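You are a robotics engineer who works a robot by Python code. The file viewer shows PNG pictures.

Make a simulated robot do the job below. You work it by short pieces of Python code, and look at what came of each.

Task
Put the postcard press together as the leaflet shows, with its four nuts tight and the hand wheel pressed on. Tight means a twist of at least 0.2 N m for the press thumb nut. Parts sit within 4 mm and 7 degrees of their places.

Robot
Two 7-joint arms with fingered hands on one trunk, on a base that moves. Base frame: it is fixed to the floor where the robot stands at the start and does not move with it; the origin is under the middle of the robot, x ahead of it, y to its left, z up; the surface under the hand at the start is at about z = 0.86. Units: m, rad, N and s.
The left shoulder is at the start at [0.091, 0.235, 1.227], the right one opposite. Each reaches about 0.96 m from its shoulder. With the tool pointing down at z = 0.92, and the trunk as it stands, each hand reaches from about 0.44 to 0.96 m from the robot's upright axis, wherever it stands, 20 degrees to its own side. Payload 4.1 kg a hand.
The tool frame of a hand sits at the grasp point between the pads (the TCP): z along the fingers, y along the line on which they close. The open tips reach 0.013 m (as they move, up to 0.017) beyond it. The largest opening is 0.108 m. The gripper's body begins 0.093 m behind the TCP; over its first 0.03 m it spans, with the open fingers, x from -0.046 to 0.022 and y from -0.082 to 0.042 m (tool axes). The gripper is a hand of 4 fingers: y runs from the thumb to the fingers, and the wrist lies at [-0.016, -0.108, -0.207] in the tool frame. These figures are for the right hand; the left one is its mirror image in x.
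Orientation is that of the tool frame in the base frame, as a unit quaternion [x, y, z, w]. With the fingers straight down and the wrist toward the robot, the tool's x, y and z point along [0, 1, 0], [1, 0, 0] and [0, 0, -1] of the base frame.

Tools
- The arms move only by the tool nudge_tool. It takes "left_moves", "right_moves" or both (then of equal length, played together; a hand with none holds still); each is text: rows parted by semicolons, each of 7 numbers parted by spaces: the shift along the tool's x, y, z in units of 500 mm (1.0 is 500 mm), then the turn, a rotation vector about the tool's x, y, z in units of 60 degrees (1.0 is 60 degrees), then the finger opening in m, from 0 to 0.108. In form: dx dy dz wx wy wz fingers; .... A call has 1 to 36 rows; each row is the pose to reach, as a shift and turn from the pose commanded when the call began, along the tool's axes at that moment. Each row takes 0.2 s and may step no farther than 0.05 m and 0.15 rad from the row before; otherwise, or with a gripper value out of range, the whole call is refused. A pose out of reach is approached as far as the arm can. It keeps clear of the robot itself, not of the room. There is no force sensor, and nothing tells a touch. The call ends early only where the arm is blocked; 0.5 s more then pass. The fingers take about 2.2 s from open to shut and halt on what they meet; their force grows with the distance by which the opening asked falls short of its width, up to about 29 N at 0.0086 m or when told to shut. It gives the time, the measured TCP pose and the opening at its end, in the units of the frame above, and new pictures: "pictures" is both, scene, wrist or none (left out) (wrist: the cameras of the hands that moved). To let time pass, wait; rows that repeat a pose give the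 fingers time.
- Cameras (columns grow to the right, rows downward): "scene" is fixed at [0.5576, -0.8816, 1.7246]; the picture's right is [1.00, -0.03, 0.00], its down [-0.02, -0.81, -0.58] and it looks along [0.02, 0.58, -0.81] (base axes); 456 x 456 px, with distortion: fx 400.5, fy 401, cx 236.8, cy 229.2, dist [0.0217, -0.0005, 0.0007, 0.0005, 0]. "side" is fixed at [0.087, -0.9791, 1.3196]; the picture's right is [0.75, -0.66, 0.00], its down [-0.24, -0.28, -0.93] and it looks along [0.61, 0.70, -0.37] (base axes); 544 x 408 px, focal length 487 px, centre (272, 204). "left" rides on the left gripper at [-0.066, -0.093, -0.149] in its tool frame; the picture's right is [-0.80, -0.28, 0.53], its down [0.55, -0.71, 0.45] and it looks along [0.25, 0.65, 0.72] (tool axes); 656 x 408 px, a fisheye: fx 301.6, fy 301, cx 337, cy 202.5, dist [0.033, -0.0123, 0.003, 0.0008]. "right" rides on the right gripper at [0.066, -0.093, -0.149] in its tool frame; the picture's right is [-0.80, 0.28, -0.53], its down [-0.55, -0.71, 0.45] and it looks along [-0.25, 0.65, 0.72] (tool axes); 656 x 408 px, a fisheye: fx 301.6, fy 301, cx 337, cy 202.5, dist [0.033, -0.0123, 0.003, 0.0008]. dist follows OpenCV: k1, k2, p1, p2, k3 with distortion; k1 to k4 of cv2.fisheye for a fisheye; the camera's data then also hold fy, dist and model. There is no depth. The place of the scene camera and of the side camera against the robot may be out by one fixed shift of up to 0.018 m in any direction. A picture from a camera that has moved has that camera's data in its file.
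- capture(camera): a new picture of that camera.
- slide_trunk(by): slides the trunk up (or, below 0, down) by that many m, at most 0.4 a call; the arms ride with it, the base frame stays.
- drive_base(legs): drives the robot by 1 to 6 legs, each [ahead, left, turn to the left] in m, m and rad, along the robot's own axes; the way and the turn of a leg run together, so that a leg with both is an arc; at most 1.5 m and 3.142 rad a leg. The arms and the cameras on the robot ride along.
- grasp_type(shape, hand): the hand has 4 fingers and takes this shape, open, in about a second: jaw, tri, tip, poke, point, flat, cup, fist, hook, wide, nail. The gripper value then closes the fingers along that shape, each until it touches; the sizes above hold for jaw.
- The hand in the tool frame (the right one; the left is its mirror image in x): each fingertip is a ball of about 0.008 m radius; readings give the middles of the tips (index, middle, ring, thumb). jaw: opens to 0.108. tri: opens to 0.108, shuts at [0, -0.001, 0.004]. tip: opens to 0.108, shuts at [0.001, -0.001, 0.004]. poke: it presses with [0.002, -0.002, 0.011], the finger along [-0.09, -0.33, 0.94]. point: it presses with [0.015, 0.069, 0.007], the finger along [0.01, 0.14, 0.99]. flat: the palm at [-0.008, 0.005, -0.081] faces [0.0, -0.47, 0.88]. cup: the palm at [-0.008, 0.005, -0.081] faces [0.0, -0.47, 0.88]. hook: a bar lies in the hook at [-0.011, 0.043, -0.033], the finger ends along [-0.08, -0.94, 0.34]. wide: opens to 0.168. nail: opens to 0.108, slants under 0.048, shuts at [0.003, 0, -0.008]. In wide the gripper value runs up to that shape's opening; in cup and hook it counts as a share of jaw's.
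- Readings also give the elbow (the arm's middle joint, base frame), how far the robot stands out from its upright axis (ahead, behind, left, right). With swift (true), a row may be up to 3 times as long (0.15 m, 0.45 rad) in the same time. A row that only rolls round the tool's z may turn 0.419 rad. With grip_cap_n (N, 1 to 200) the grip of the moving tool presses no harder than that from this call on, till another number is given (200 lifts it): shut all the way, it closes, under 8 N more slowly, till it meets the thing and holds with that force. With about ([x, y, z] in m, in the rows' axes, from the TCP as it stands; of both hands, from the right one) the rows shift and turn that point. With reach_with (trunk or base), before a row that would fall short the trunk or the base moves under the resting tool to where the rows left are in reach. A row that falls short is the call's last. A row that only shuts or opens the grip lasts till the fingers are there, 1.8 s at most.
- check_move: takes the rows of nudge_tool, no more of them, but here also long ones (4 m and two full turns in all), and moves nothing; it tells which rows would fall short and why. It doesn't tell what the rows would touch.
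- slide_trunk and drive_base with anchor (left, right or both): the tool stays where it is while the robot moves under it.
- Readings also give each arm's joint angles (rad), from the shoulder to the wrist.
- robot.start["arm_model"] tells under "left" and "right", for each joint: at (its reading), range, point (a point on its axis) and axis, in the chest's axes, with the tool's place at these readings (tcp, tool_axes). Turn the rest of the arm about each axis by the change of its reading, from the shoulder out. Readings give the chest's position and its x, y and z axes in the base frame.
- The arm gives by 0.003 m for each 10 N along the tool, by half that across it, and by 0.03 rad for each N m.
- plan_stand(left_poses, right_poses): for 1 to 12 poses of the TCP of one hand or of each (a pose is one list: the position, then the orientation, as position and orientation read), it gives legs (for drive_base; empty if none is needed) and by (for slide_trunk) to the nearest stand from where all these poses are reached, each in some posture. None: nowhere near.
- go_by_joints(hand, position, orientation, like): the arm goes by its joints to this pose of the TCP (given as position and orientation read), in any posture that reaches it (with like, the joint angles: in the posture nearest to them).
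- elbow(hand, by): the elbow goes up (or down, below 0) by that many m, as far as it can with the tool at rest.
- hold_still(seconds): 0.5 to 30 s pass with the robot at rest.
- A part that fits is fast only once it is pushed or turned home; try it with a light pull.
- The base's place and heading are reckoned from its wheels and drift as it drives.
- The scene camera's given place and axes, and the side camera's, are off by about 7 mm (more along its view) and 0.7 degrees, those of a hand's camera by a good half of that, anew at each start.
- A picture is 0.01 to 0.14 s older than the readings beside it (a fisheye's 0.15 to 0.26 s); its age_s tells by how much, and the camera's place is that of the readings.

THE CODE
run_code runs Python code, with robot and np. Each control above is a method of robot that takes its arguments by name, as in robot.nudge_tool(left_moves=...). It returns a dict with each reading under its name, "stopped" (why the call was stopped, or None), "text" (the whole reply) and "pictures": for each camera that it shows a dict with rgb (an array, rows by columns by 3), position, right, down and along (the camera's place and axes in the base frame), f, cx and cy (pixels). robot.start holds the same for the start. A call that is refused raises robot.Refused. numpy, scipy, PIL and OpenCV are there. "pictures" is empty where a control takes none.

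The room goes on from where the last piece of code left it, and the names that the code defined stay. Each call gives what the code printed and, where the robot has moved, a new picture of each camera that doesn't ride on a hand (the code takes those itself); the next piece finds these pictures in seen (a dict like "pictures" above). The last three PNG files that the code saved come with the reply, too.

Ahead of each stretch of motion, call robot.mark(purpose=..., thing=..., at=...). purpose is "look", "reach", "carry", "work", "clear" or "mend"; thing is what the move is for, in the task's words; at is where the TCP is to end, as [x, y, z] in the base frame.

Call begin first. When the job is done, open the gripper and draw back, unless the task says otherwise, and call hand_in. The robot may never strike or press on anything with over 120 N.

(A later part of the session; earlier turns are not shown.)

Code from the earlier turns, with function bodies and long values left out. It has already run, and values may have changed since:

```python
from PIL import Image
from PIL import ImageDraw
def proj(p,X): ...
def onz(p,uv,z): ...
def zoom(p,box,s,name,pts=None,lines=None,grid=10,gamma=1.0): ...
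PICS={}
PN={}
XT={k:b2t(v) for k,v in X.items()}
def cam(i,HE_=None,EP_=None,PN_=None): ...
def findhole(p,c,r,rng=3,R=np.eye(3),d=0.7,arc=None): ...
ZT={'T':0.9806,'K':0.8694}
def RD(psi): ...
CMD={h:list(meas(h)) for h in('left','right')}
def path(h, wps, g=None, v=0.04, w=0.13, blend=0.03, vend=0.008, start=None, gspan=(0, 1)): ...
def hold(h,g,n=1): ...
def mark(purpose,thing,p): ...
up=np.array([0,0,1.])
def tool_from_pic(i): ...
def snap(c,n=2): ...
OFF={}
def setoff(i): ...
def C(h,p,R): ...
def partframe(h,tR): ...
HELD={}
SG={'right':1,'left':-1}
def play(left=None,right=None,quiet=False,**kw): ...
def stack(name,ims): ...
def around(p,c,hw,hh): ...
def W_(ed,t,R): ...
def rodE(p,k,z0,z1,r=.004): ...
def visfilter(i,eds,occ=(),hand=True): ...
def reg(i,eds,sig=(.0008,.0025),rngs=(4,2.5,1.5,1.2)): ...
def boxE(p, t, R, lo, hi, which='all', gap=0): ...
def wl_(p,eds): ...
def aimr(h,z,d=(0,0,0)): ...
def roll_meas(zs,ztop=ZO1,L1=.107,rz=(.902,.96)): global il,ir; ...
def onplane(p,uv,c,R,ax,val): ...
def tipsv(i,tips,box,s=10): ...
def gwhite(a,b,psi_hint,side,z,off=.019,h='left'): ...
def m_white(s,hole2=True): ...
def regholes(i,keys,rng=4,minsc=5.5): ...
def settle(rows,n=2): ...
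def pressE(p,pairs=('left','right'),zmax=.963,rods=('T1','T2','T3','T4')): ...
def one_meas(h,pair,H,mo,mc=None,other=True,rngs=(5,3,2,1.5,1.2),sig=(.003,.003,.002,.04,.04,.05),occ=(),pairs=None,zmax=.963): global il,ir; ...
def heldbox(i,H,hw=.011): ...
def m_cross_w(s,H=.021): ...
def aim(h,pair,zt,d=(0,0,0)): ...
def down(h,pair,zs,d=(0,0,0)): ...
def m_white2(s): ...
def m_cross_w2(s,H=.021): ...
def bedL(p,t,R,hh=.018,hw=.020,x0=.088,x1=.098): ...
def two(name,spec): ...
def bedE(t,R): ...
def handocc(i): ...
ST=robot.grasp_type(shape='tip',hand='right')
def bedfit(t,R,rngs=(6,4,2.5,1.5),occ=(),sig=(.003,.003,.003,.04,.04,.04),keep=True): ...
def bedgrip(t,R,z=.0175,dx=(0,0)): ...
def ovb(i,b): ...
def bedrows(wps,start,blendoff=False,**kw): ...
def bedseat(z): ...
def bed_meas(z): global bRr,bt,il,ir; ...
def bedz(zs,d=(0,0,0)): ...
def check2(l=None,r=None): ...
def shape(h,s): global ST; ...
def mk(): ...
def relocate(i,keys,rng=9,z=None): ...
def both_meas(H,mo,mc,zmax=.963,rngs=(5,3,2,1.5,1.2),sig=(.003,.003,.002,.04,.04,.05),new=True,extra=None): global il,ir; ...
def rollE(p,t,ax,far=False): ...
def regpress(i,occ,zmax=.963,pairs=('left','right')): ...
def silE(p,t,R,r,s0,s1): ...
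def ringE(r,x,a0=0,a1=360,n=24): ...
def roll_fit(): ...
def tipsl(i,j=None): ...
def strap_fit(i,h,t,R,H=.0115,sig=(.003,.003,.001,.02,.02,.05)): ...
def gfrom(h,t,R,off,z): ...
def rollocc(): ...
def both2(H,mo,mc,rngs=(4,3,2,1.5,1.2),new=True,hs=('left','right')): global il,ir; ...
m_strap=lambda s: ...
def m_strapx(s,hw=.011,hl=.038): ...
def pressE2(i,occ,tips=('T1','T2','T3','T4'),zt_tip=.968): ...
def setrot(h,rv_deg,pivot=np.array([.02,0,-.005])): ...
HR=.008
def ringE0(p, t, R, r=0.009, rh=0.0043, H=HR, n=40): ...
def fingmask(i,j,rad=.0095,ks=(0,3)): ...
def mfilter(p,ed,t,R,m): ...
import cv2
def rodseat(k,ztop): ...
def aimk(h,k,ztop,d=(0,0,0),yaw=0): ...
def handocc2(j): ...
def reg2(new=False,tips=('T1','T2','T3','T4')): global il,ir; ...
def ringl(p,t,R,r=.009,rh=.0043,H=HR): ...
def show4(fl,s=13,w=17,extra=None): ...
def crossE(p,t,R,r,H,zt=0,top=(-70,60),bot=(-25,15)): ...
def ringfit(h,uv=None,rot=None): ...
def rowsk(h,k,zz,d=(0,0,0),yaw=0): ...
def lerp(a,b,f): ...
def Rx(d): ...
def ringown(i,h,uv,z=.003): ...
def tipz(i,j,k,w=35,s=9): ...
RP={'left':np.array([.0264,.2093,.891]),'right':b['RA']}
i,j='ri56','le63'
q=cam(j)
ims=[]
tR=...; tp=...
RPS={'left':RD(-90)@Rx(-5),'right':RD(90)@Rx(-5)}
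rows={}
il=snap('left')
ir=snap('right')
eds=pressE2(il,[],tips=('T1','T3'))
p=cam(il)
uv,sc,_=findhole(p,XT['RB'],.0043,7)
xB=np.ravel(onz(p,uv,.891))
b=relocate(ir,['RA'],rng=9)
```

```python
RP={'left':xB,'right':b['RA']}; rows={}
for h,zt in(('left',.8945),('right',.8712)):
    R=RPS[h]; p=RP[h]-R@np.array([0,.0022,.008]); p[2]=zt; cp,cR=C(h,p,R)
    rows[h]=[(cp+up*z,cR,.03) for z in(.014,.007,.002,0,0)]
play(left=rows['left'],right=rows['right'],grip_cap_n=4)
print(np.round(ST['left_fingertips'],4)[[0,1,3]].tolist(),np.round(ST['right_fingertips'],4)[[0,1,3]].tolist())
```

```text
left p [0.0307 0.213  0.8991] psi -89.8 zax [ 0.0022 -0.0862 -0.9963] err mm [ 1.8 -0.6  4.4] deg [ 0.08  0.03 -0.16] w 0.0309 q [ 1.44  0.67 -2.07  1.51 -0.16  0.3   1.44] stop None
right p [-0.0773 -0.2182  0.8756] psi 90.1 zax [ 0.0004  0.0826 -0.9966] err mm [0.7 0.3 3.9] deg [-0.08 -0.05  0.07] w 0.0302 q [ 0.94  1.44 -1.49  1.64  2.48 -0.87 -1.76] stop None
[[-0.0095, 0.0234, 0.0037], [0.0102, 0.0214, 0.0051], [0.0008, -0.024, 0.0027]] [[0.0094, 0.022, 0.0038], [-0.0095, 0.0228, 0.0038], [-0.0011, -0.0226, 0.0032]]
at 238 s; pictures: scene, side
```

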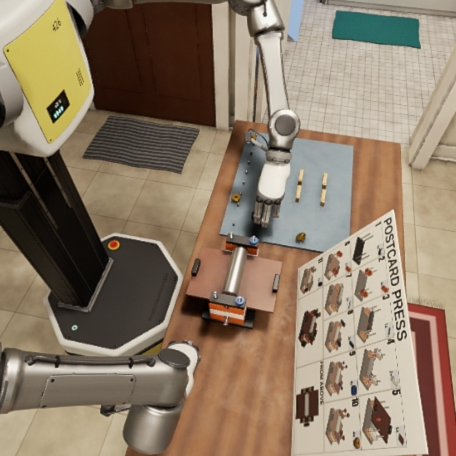

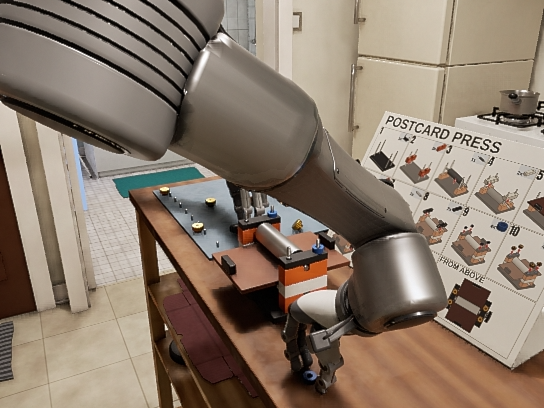

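```python
il=snap('left'); ir=snap('right'); isd=snap('side'); isc=snap('scene')
eds=pressE2(il,[],tips=('T1','T3')); reg(il,eds)
ims=[zoom(cam(i),around(cam(i),x,45,50),7,None,lines=ringl(cam(i),x,np.eye(3),.0088),gamma=.55,grid=10) for i,x in((il,xB),(ir,b['RA']))]
ims.append(zoom(cam(isd),(280,345,345,400),10,None,gamma=.6,grid=10,lines=tipsl(isd,ir)))
stack('a.png',ims)
stack('b.png',[zoom(cam(isd),(280,345,345,400),16,None,gamma=.6,grid=10)])
print(tool_from_pic(il)[0],tool_from_pic(ir)[0])
```

```text
reg le68 [-0.57  0.14 -0.51  0.41  0.69  2.05] [0.1, 0.15, -0.3, -0.4, 0.3, 0.2, 0.1, -0.1, 0.5, 0.4, 0.3, 0.2, -0.45, -0.6, 0.0, 0.1, -1.1, -0.3, 0.9, -0.1, -0.9, -0.8, 0.7, -0.1, 0.2, 0.4, 0.3, 0.3, 0.35, -1.0, 1.0]
[0.0287 0.2148 0.8979] [-0.0783 -0.2205  0.8735]
at 239 s; pictures: a.png, b.png
```

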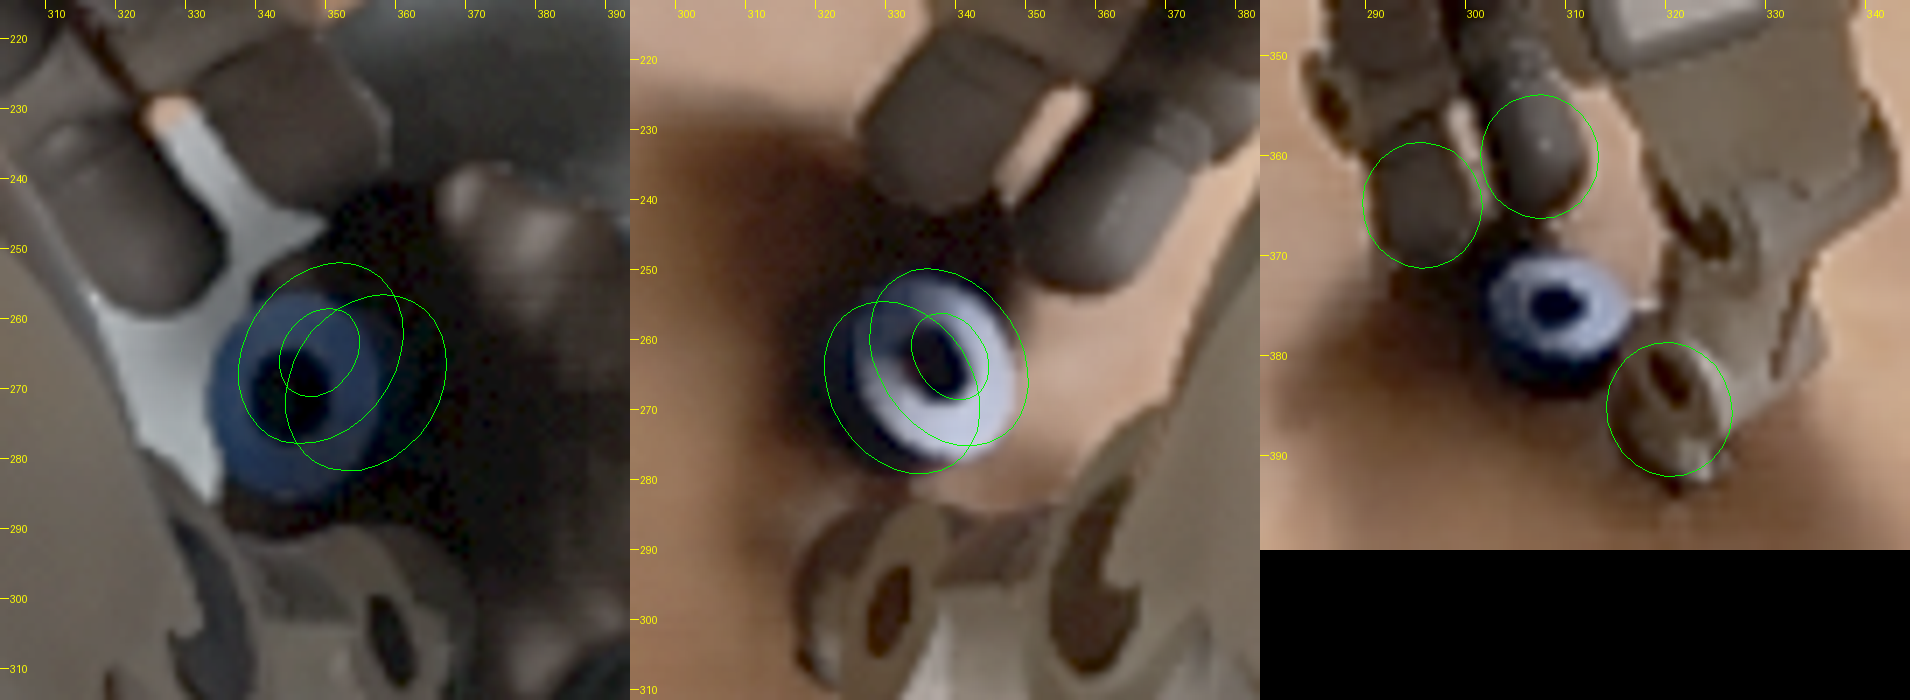

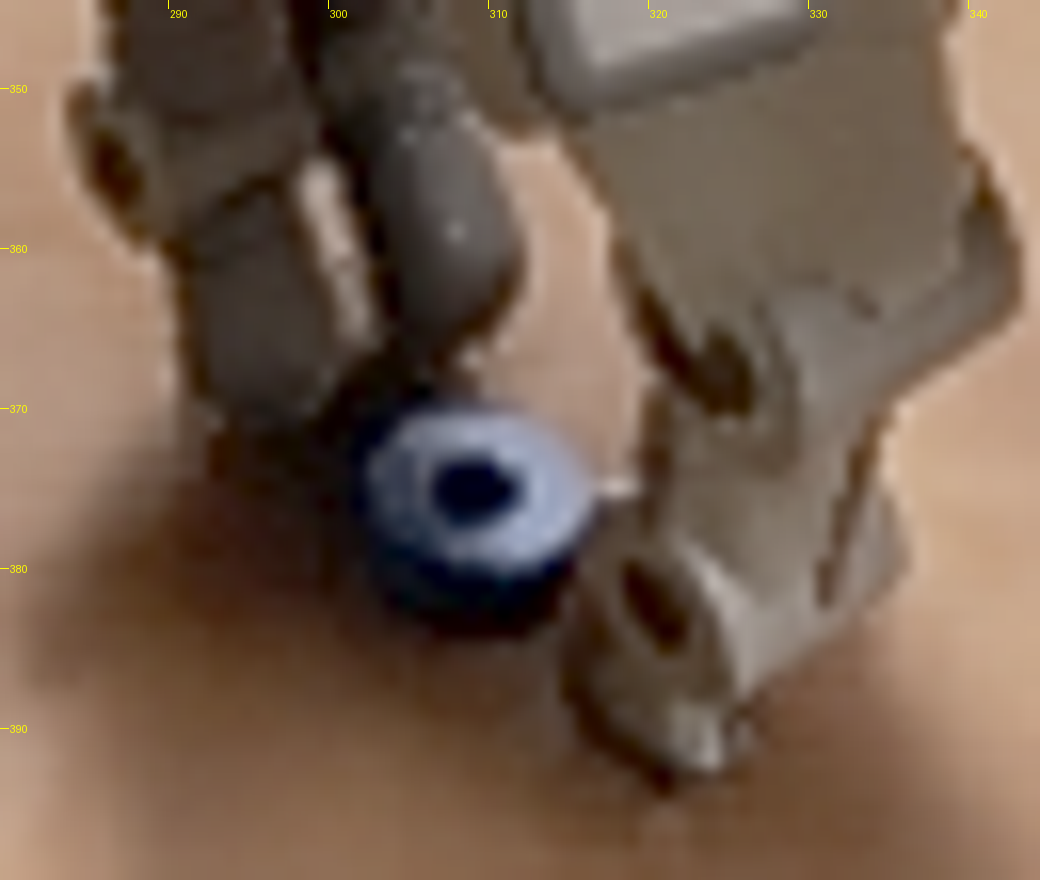

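```python
rows={}
for h,dz in(('left',.003),('right',.0024)):
    p,R=CMD[h]; rows[h]=[(p+up*dz,R,.03)]+[(p+up*dz,R,0.)]*3
play(left=rows['left'],right=rows['right'],grip_cap_n=4)
il=snap('left'); ir=snap('right'); isd=snap('side')
print(PICS[il]['tips'][[0,1,3]].tolist(),PICS[ir]['tips'][[0,1,3]].tolist())
ims=[zoom(cam(i),around(cam(i),x,45,50),7,None,gamma=.55,grid=10) for i,x in((il,xB),(ir,b['RA']))]
ims.append(zoom(cam(isd),(280,345,345,400),10,None,gamma=.6,grid=10))
stack('a.png',ims)
```

```text
left p [0.0293 0.2131 0.9001] psi -89.8 zax [ 0.0022 -0.0862 -0.9963] err mm [ 0.5 -0.5  2.4] deg [ 0.08  0.03 -0.16] w 0.0185 q [ 1.44  0.68 -2.07  1.52 -0.16  0.3   1.44] stop None
right p [-0.0773 -0.2179  0.8761] psi 90.1 zax [-0.0003  0.0885 -0.9961] err mm [0.8 0.6 2. ] deg [ 0.26 -0.01  0.07] w 0.0042 q [ 0.93  1.44 -1.48  1.64  2.49 -0.88 -1.76] stop None
[[-0.0099, 0.0269, 0.0055], [0.0096, 0.0215, 0.0049], [0.0, -0.0141, 0.0038]] [[0.0101, 0.0103, 0.0039], [-0.0089, 0.0082, 0.0053], [0.0003, -0.0128, 0.0045]]
at 241 s; pictures: scene, side, a.png
```

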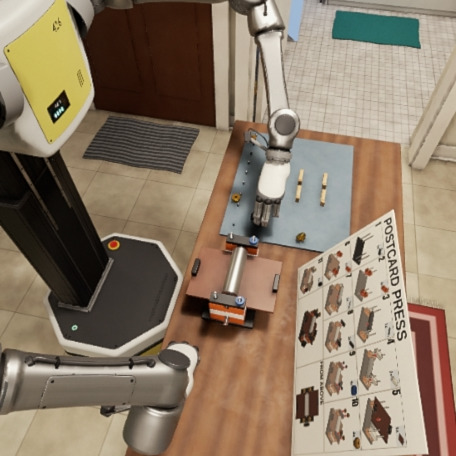

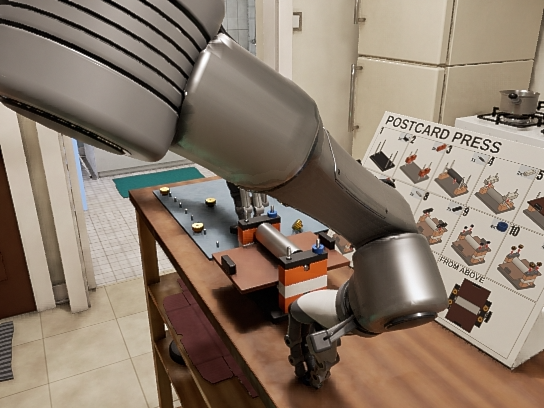

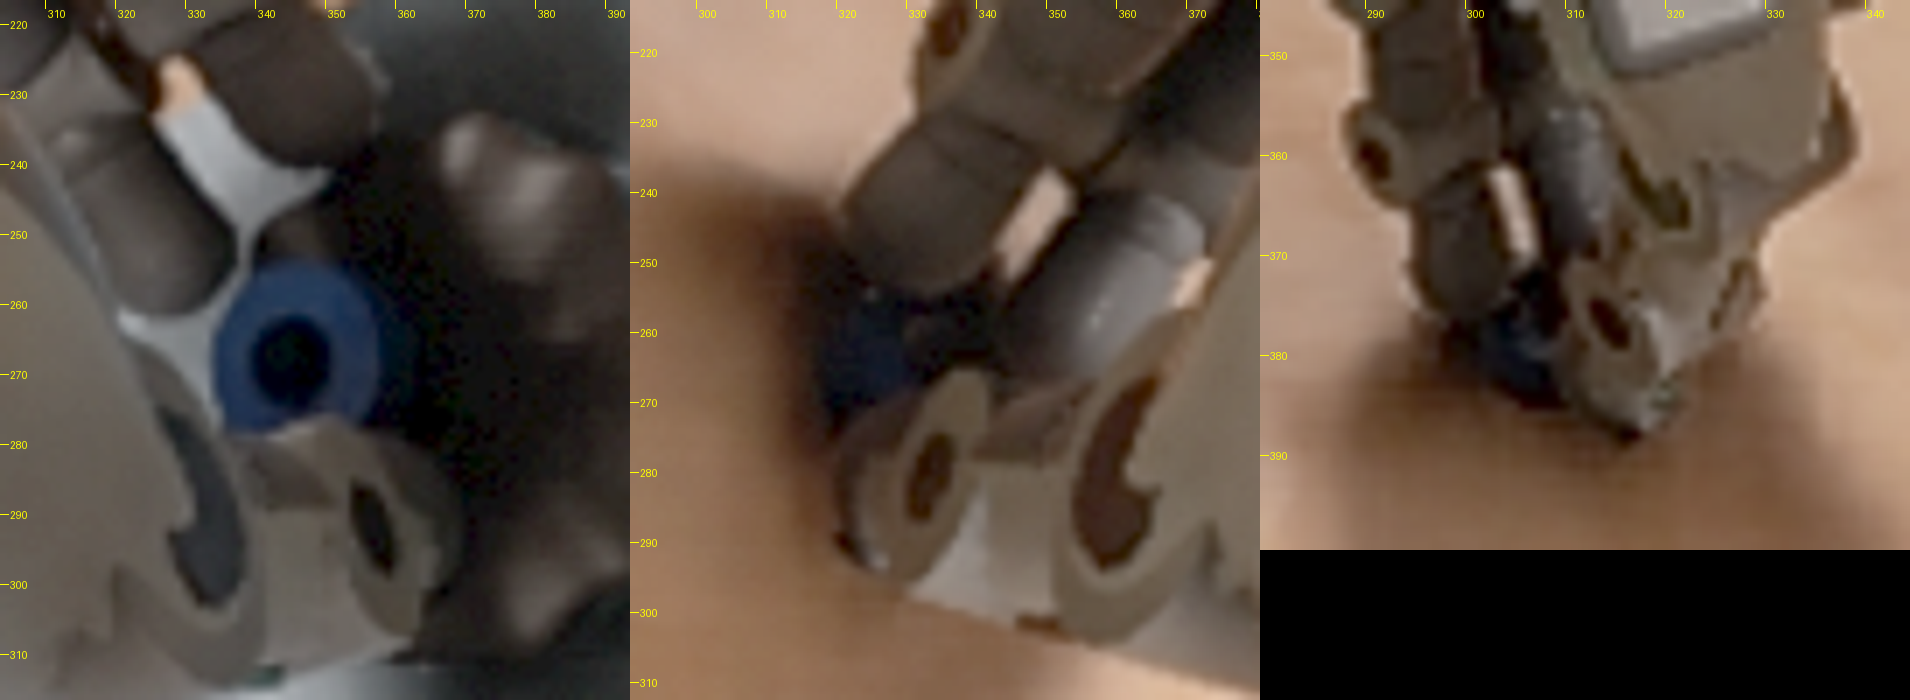

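```python
pL,RL=CMD['left']; pR,RR=CMD['right']
play(left=[(pL+up*z,RL,.034) for z in(.001,.003,.008,.014,.016,.016)],right=[(pR+up*z,RR,0.) for z in(.003,.007,.012,.016,.016,.016)])
il=snap('left'); ir=snap('right'); isd=snap('side')
print(PICS[il]['tips'][[0,1,3]].tolist(),PICS[ir]['tips'][[0,1,3]].tolist())
ims=[zoom(cam(i),around(cam(i),x,45,50),7,None,gamma=.55,grid=10) for i,x in((il,xB),(ir,tool_from_pic(ir)[0]))]
ims.append(zoom(cam(isd),(280,335,345,395),10,None,gamma=.6,grid=10))
stack('a.png',ims)
```

```text
left p [0.0276 0.2125 0.9164] psi -89.8 zax [ 0.0024 -0.0882 -0.9961] err mm [-1.2 -1.1  2.7] deg [-0.03  0.02 -0.16] w 0.0343 q [ 1.47  0.69 -2.08  1.55 -0.16  0.3   1.46] stop None
right p [-0.079  -0.2176  0.8908] psi 90.1 zax [-0.0023  0.0883 -0.9961] err mm [-1.   0.9  0.7] deg [0.25 0.1  0.08] w 0.0 q [ 0.95  1.47 -1.48  1.68  2.48 -0.88 -1.73] stop None
[[-0.0089, 0.0252, 0.0047], [0.0097, 0.0249, 0.0037], [0.0022, -0.0267, 0.0028]] [[0.0092, 0.0043, 0.0041], [-0.0083, 0.0028, 0.0036], [0.0019, -0.0064, 0.003]]
at 242 s; pictures: scene, side, a.png
```

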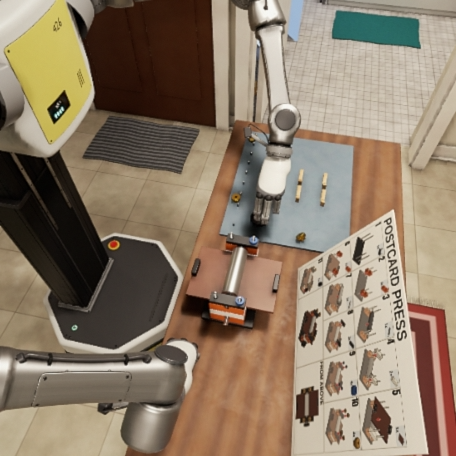

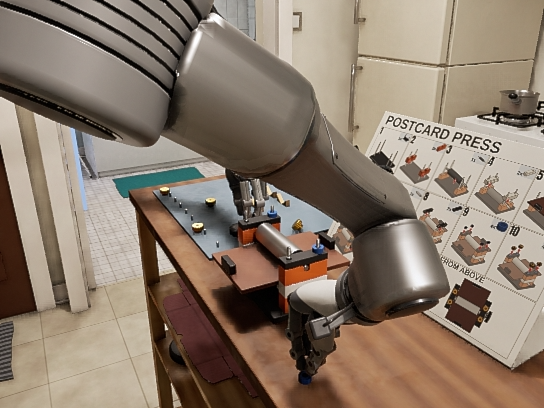

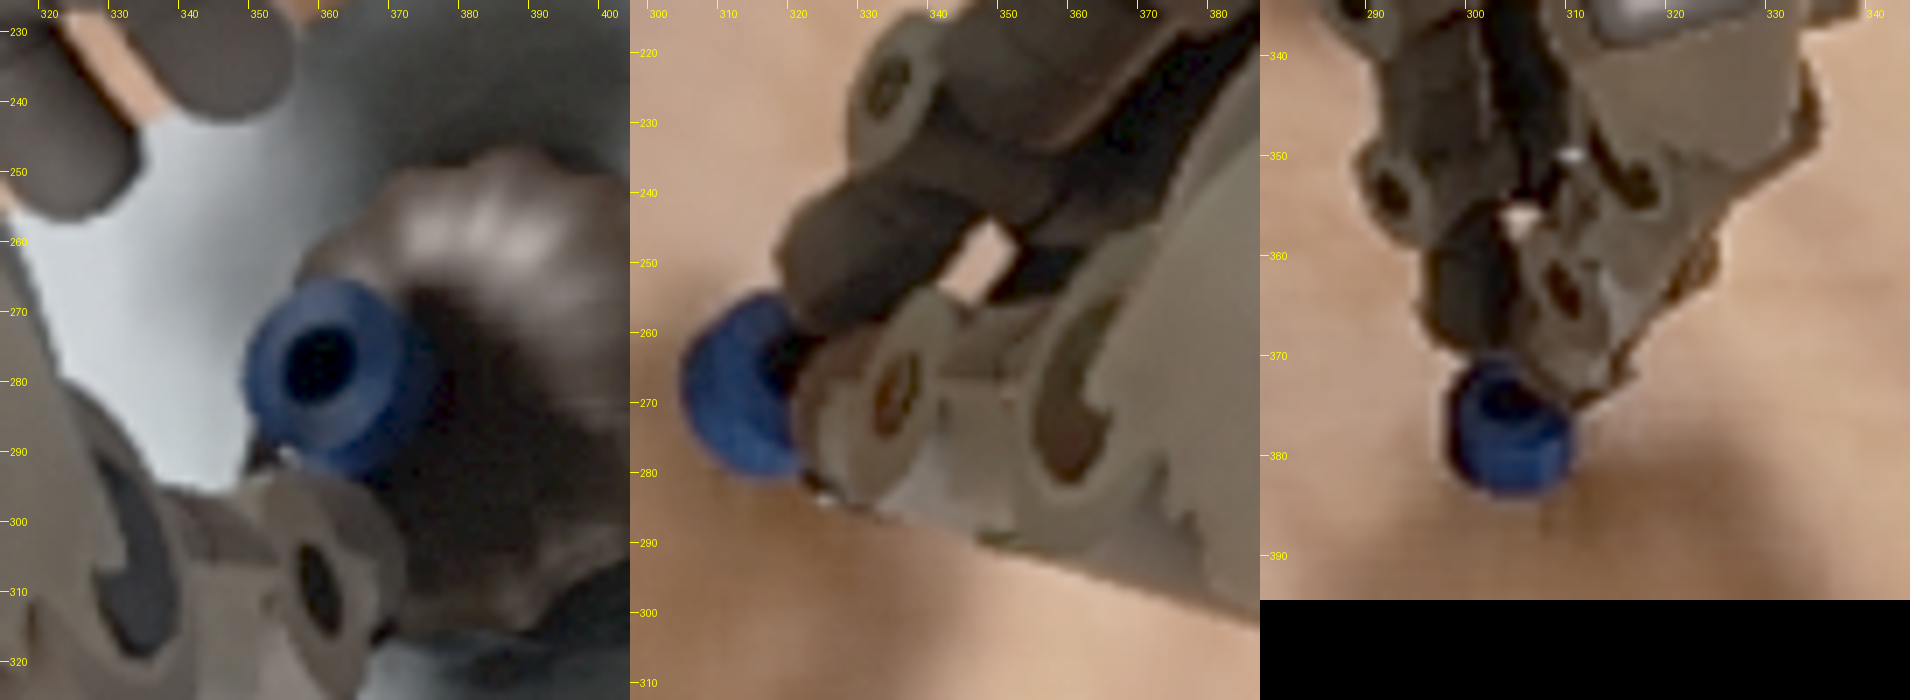

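```python
def rect(i,j,y=(-.035,.035),z=(-.025,.015),s=13000,x=.001,gamma=.6):
    tp,tR=tool_from_pic(j); p=cam(i)
    Y,Zz=np.meshgrid(np.arange(y[0],y[1],1/s),np.arange(z[0],z[1],1/s)); W=tp+np.stack([x+0*Y,Y,Zz],-1).reshape(-1,3)@tR.T
    u=proj(p,W).reshape(*Y.shape,2).astype(np.float32); im=cv2.remap(p['rgb'],u[...,0],u[...,1],cv2.INTER_CUBIC)
    im=Image.fromarray((255*(im/255.)**gamma).astype(np.uint8)); d=ImageDraw.Draw(im)
    for yy in np.arange(-.03,.031,.005):
        for zz in np.arange(-.02,.011,.005): X_,Y_=(yy-y[0])*s,(zz-z[0])*s; d.ellipse([X_-1,Y_-1,X_+1,Y_+1],fill=(255,255,0) if abs(zz)>1e-6 and abs(yy)>1e-6 else (255,0,0))
    for k in(0,3): f=PICS[j]['tips'][k]; X_,Y_=(f[1]-y[0])*s,(f[2]-z[0])*s; d.line([X_-6,Y_,X_+6,Y_],fill=(0,255,0)); d.line([X_,Y_-6,X_,Y_+6],fill=(0,255,0))
    v=tp-p['position']; print('view dir in tool',(tR.T@v/np.linalg.norm(v)).round(2))
    return im
stack('a.png',[rect('le62','ri55'),rect('le63','ri56')])
```

```text
view dir in tool [-0.88  0.26  0.39]
view dir in tool [-0.88  0.26  0.4 ]
at 242 s; pictures: a.png
```

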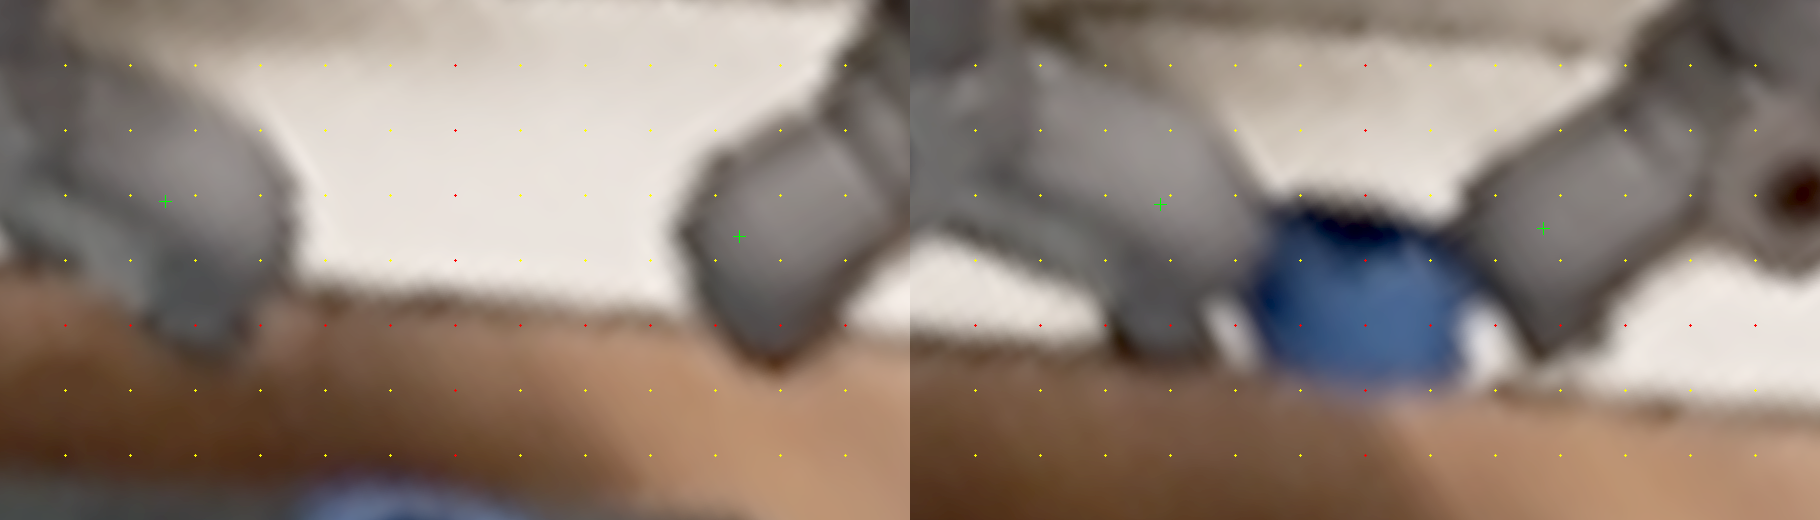

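```python
mark('mend','blue rings',np.r_[xB[:2],.887])
shape('left','nail'); shape('right','nail')
il=snap('left'); ir=snap('right')
eds=pressE2(il,[],tips=('T1','T3')); reg(il,eds)
XT['RB']=xB; p=cam(il); uv,sc,_=findhole(p,XT['RB'],.0043,8); xB=np.ravel(onz(p,uv,.891)); print(xB,sc); setoff(il)
XT['RA']=np.array([-.083,-.216,.8677]); b=relocate(ir,['RA'],rng=10); setoff(ir); XT['RA']=b['RA']; XT['RB']=xB
stack('a.png',[zoom(cam(i),around(cam(i),x,60,55),7.5,None,lines=ringl(cam(i),x,np.eye(3),.0088),gamma=.55,grid=10) for i,x in((il,xB),(ir,b['RA']))])
```

```text
reg le71 [-0.47  0.45  0.19 -1.11  0.52  1.57] [0.3, 0.1, -0.4, -0.5, 0.3, 0.2, 0.1, 0.3, 0.3, 0.2, 0.2, -0.4, -0.7, -0.1, 0.1, -1.2, -0.1, 0.2, -0.05, -0.7, -0.6, 0.7, -0.2, 0.6, 0.3, 0.35, 0.2, 0.4, -0.6, 1.1]
[0.0287 0.2126 0.891 ] 8.634323
le71 true [0.0278 0.2136 0.9137] cmd-true mm [ 1.1 -0.   0. ] deg(tool) [-0.    0.25 -0.21]
RA [-0.0843 -0.216   0.8677] d mm [-1.3  0.   0. ] sc 7.0
ri64 true [-0.0795 -0.2206  0.8884] cmd-true mm [1.4 2.1 1.7] deg(tool) [ 0.21 -0.21 -0.1 ]
at 244 s; pictures: scene, side, a.png
```

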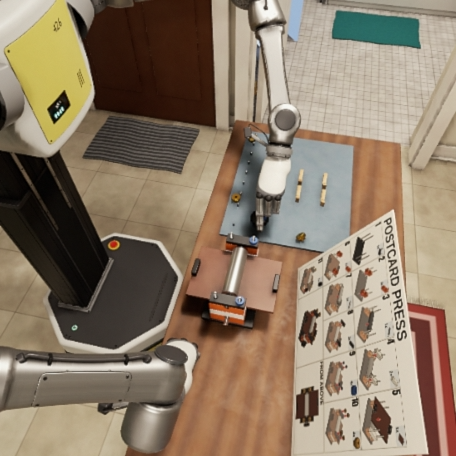

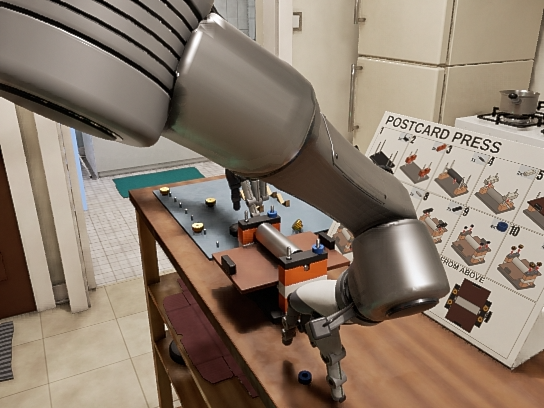

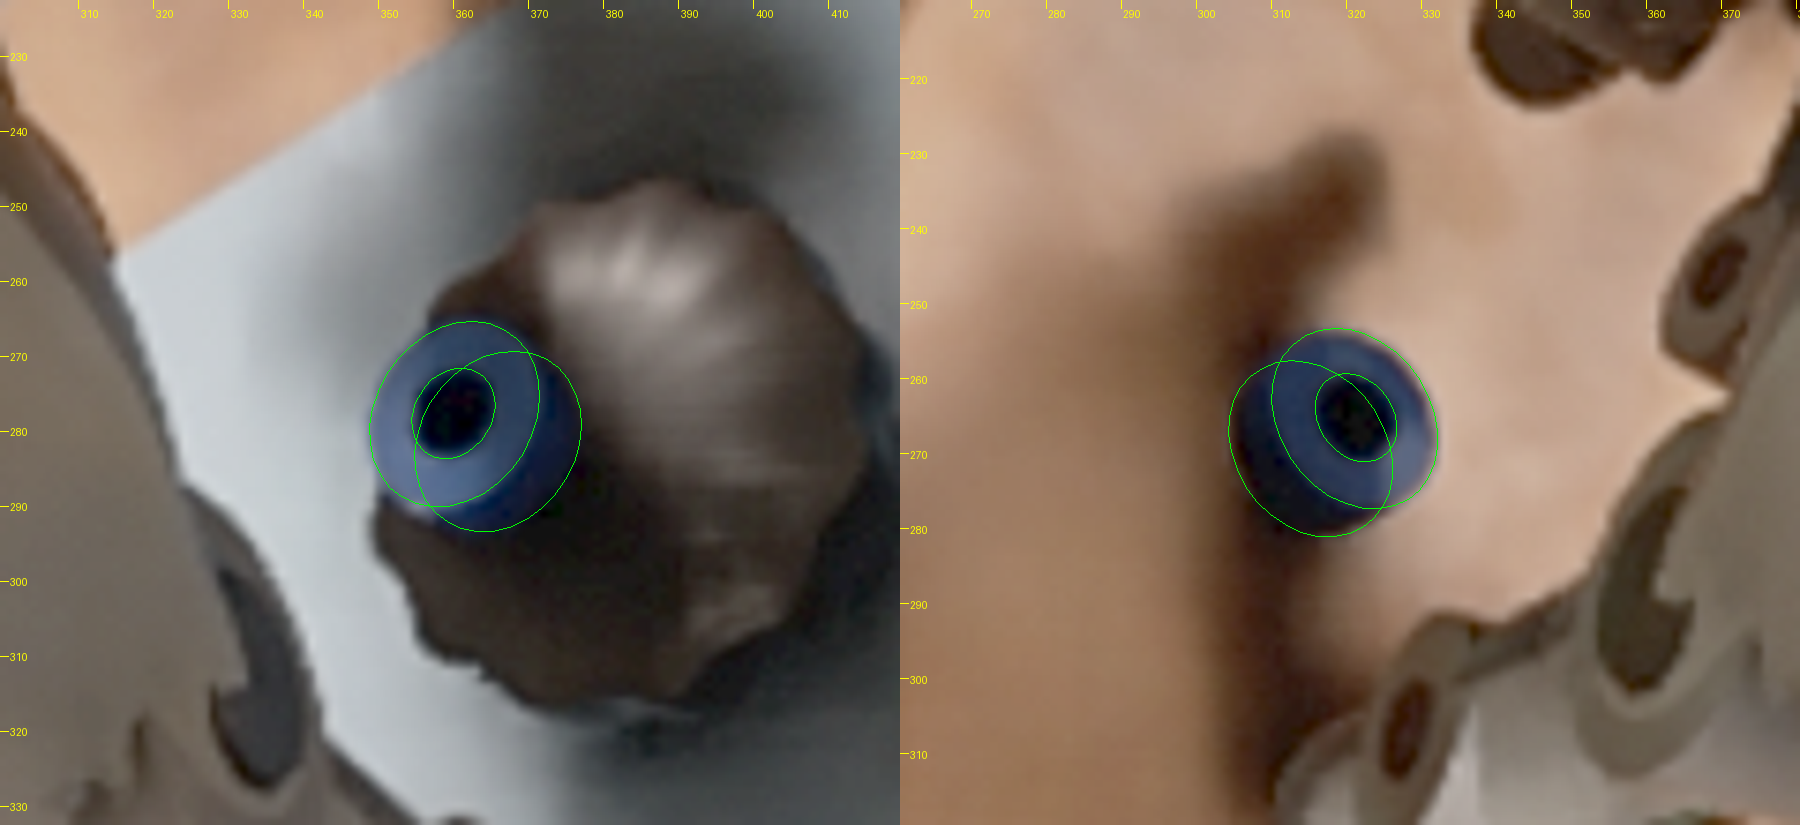

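```python
RP={'left':xB,'right':b['RA']}; RPS={'left':RD(-90)@Rx(-1),'right':RD(90)@Rx(-1)}; rows={}
for h,zc in(('left',.8855),('right',.8625)):
    R=RPS[h]; p=RP[h]-R@np.array([.0013*SG[h],.0003,-.005]); cp,cR=C(h,p,R); cp[2]=zc; p0,R0=CMD[h]; hi=(cp+up*.022,cR,0)
    rows[h]=[(*lerp((p0,R0,0),hi,f)[:2],g) for f,g in zip((.2,.4,.6,.8,.9,1,1),(.098,.088,.078,.068,.058,.048,.038))]
    rows[h]+=[(cp+up*z,cR,.028) for z in(.019,.013,.007,.002,0,0)]
play(left=rows['left'],right=rows['right'],grip_cap_n=4)
il=snap('left'); ir=snap('right'); ims=[]
for i,h in((il,'left'),(ir,'right')):
    p=cam(i); tp,tR=tool_from_pic(i); uv,sc,_=findhole(p,RP[h],.0043,6); x=np.ravel(onz(p,uv,RP[h][2])); print(h,(tR.T@(x-tp)*1000).round(1),sc,PICS[i]['tips'][[0,3]].tolist())
    ims.append(zoom(p,around(p,tp,45,50),10,None,gamma=.5,grid=10,lines=ringl(p,x,np.eye(3),.0088)))
stack('a.png',ims)
```

```text
left p [0.0312 0.2124 0.8877] psi -89.9 zax [-0.0034 -0.0226 -0.9997] err mm [ 0.1 -0.3  2.2] deg [-0.29  0.44 -0.12] w 0.0285 q [ 1.47  0.62 -2.13  1.48 -0.16  0.29  1.47] stop None
right p [-0.0802 -0.2135  0.8628] psi 90.0 zax [ 0.0061  0.0168 -0.9998] err mm [1.4 0.5 0.3] deg [ 0.17 -0.14 -0.12] w 0.0273 q [ 0.94  1.43 -1.52  1.7   2.37 -0.78 -1.68] stop None
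left [-0.2  1.1 -4.4] 4.204623 [[-0.0017, 0.0208, -0.0075], [-0.0006, -0.0221, -0.0089]]
right [ 0.2  1.9 -4.4] 4.9009056 [[0.001, 0.0212, -0.0073], [0.0002, -0.0229, -0.0093]]
at 248 s; pictures: scene, side, a.png
```

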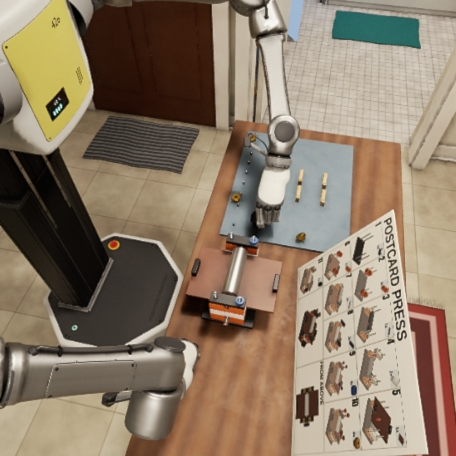

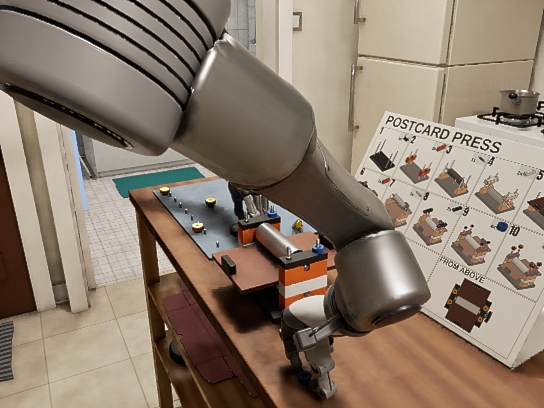

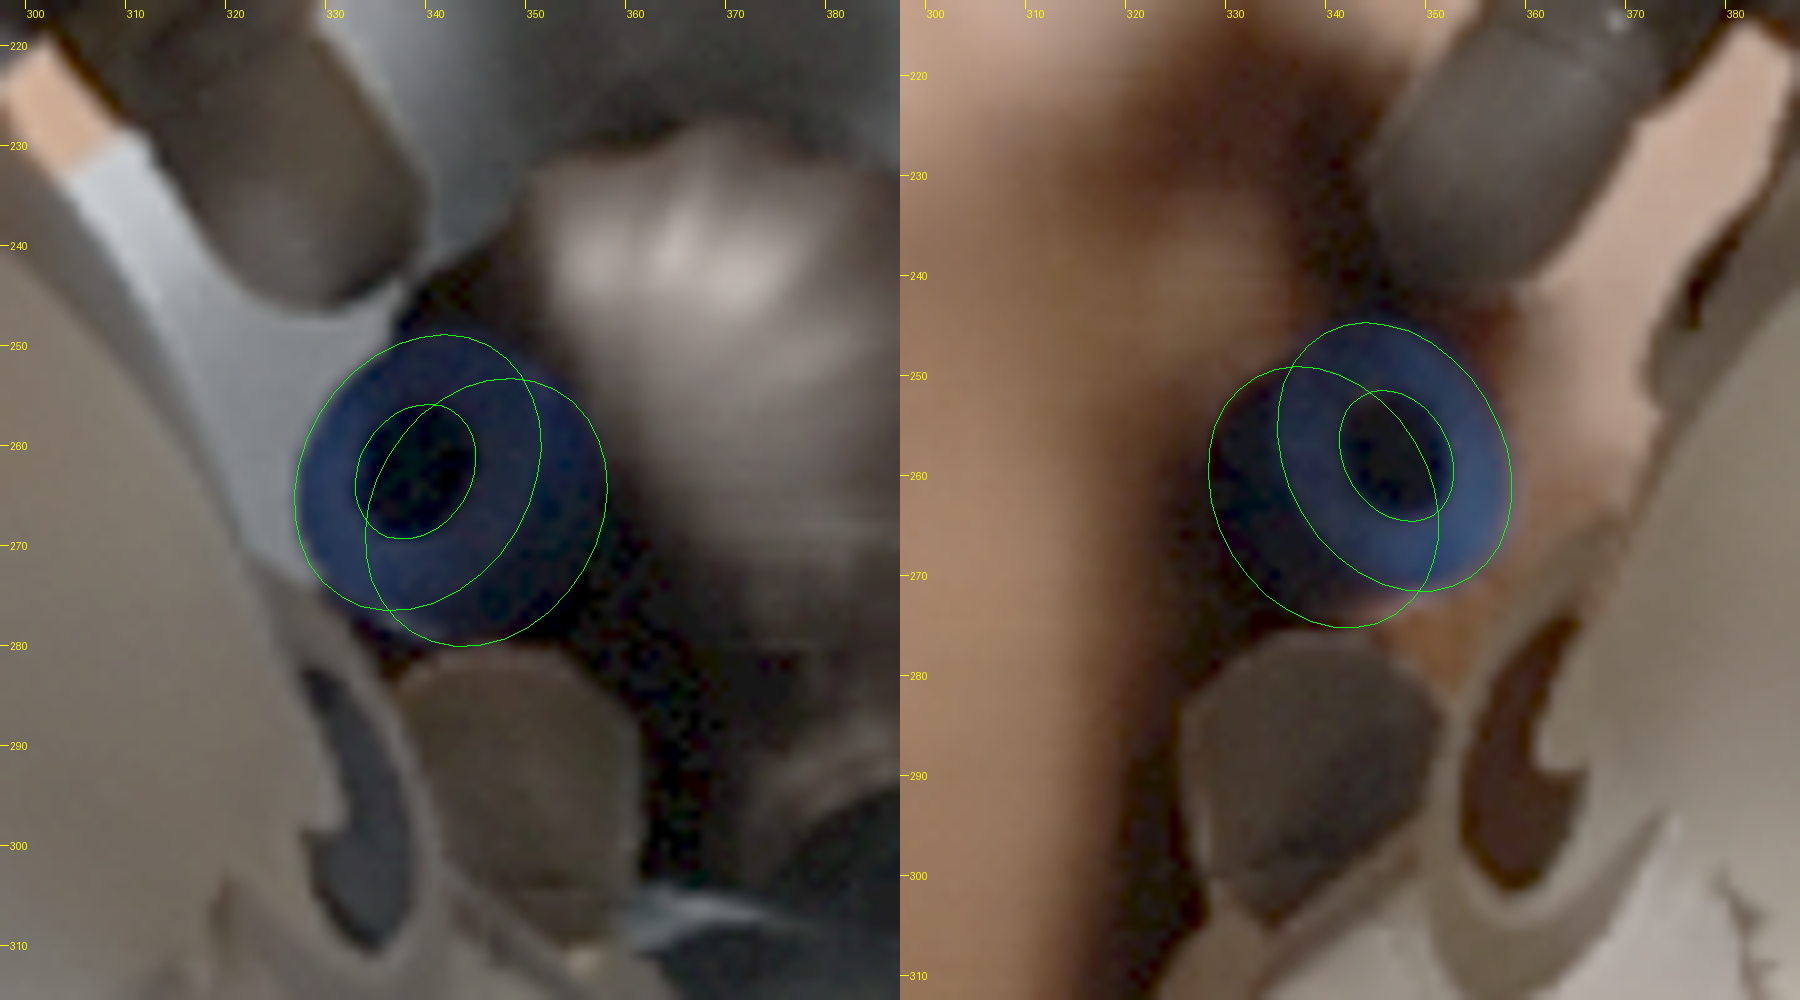

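```python
pL,RL=CMD['left']; pR,RR=CMD['right']; pL=pL+[.001,0,-.0015]; pR=pR+[0,0.0005,-.002]
play(left=[(pL,RL,.028)]*2+[(pL,RL,0.)],right=[(pR,RR,.028)]*2+[(pR,RR,0.)],grip_cap_n=4)
il=snap('left'); ir=snap('right'); ims=[]
for i,h in((il,'left'),(ir,'right')):
    p=cam(i); tp,tR=tool_from_pic(i); print(h,PICS[i]['tips'][[0,3]].tolist())
    ims.append(zoom(p,around(p,tp,45,50),10,None,gamma=.5,grid=10))
stack('a.png',ims)
```

```text
left p [0.0313 0.2112 0.8863] psi -89.9 zax [-0.0032 -0.0245 -0.9997] err mm [-0.8 -1.5  2.3] deg [-0.4   0.43 -0.12] w 0.0143 q [ 1.47  0.61 -2.13  1.48 -0.16  0.29  1.47] stop None
right p [-0.0811 -0.2142  0.8615] psi 90.0 zax [ 0.0061  0.0168 -0.9998] err mm [ 0.4 -0.6  1. ] deg [ 0.17 -0.14 -0.12] w 0.0125 q [ 0.94  1.42 -1.52  1.7   2.37 -0.78 -1.68] stop None
left [[-0.002, 0.0138, -0.0079], [-0.001, -0.0146, -0.0095]]
right [[0.0029, 0.014, -0.0086], [0.0012, -0.0137, -0.0087]]
at 250 s; pictures: scene, side, a.png
```

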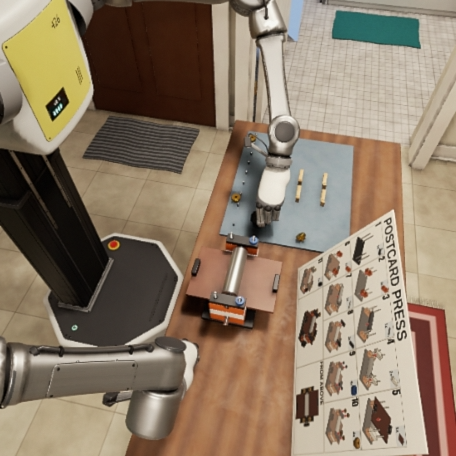

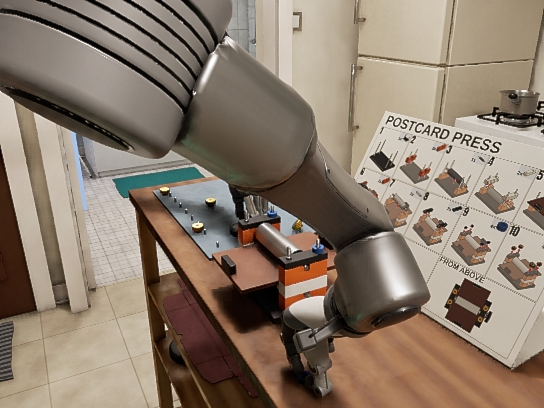

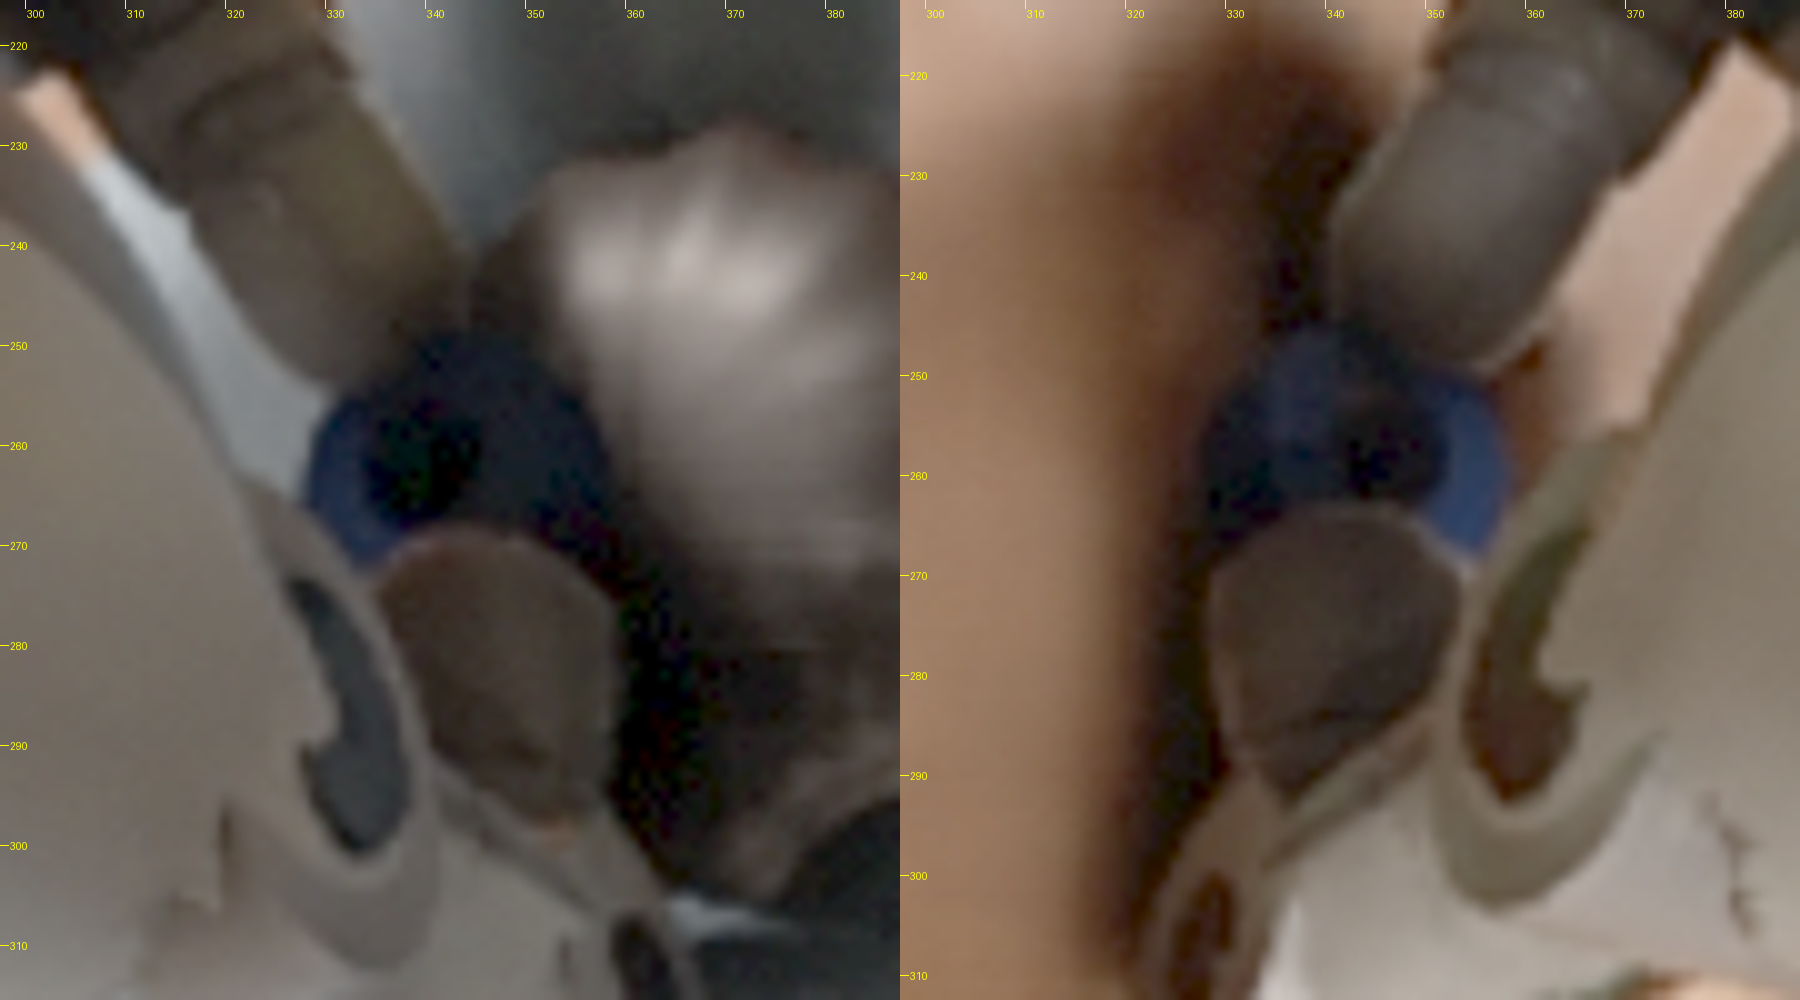

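```python
D0=np.diag([1.,-1,-1])
for h,t in(('left',[-.0012,0,-.0055]),('right',[.0012,.0008,-.0055])): HELD[h]=(np.array(t),D0.T@partframe(h,D0))
OFF['left']=(np.array([.0012,.0015,0.001]),np.eye(3)); OFF['right']=(np.array([.001,.002,.002]),np.eye(3))
ZH=ZT['T']+HR+.006
pl,Rl=aimk('left','T1',ZH); pr,Rr=aimk('right','T3',ZH); rows={}
for h,wps in(('left',[(np.array([.02,.195,.97]),None),(np.array([-.005,.14,1.004]),Rl),(pl+[0.0,.008,.012],None),(pl,None)]),('right',[(np.array([-.072,-.2,.96]),None),(np.array([-.05,-.14,1.004]),Rr),(pr+[0.0,-.008,.012],None),(pr,None)])):
    p0,R0=CMD[h]; rows[h]=[(p0+up*z,R0,0.) for z in(.008,.016)]+path(h,wps,v=.036,blend=.02,start=(p0+up*.016,R0))
n=max(len(r) for r in rows.values())+1; rl=settle(rows['left'],n-len(rows['left'])); rr=settle(rows['right'],n-len(rows['right']))
for i in range(0,n): print(i,rl[i][0].round(3),rr[i][0].round(3))
if check2(rl,rr):
    mark('carry','blue rings',np.r_[XT['T1'][:2],.963])
    play(left=rl,right=rr,grip_cap_n=1.5)
    il=snap('left'); ir=snap('right')
    stack('b.png',[zoom(cam(il),(290,100,420,310),5,None,gamma=.6,grid=20),zoom(cam(ir),(290,100,420,310),5,None,gamma=.6,grid=20)])
```

```text
0 [0.032 0.213 0.892] [-0.082 -0.214  0.868]
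1 [0.032 0.213 0.9  ] [-0.082 -0.214  0.876]
2 [0.029 0.208 0.917] [-0.08  -0.211  0.893]
3 [0.024 0.201 0.945] [-0.076 -0.206  0.921]
4 [0.016 0.187 0.974] [-0.072 -0.199  0.954]
5 [0.004 0.159 0.992] [-0.064 -0.177  0.977]
6 [-0.009  0.13   1.003] [-0.054 -0.15   0.996]
7 [-0.02   0.105  1.003] [-0.043 -0.122  1.004]
8 [-0.026  0.089  0.998] [-0.034 -0.097  1.003]
9 [-0.026  0.082  0.99 ] [-0.029 -0.081  0.999]
10 [-0.026  0.082  0.99 ] [-0.028 -0.075  0.991]
11 [-0.026  0.082  0.99 ] [-0.028 -0.075  0.991]
every row is in reach
left p [-0.0274  0.0802  0.9917] psi -91.1 zax [-0.0022  0.0018 -1.    ] err mm [-0.9 -1.7  1.5] deg [ 0.1   0.13 -0.47] w 0.015 q [ 1.8   0.42 -2.18  1.66 -0.06  0.16  1.74] stop None
right p [-0.0283 -0.0734  0.9903] psi 89.5 zax [-0.0022  0.0018 -1.    ] err mm [ 0.   1.2 -0.9] deg [0.1  0.13 0.12] w 0.0106 q [ 1.26  1.39 -1.54  2.01  2.13 -0.74 -1.05] stop None
at 253 s; pictures: scene, side, b.png
```

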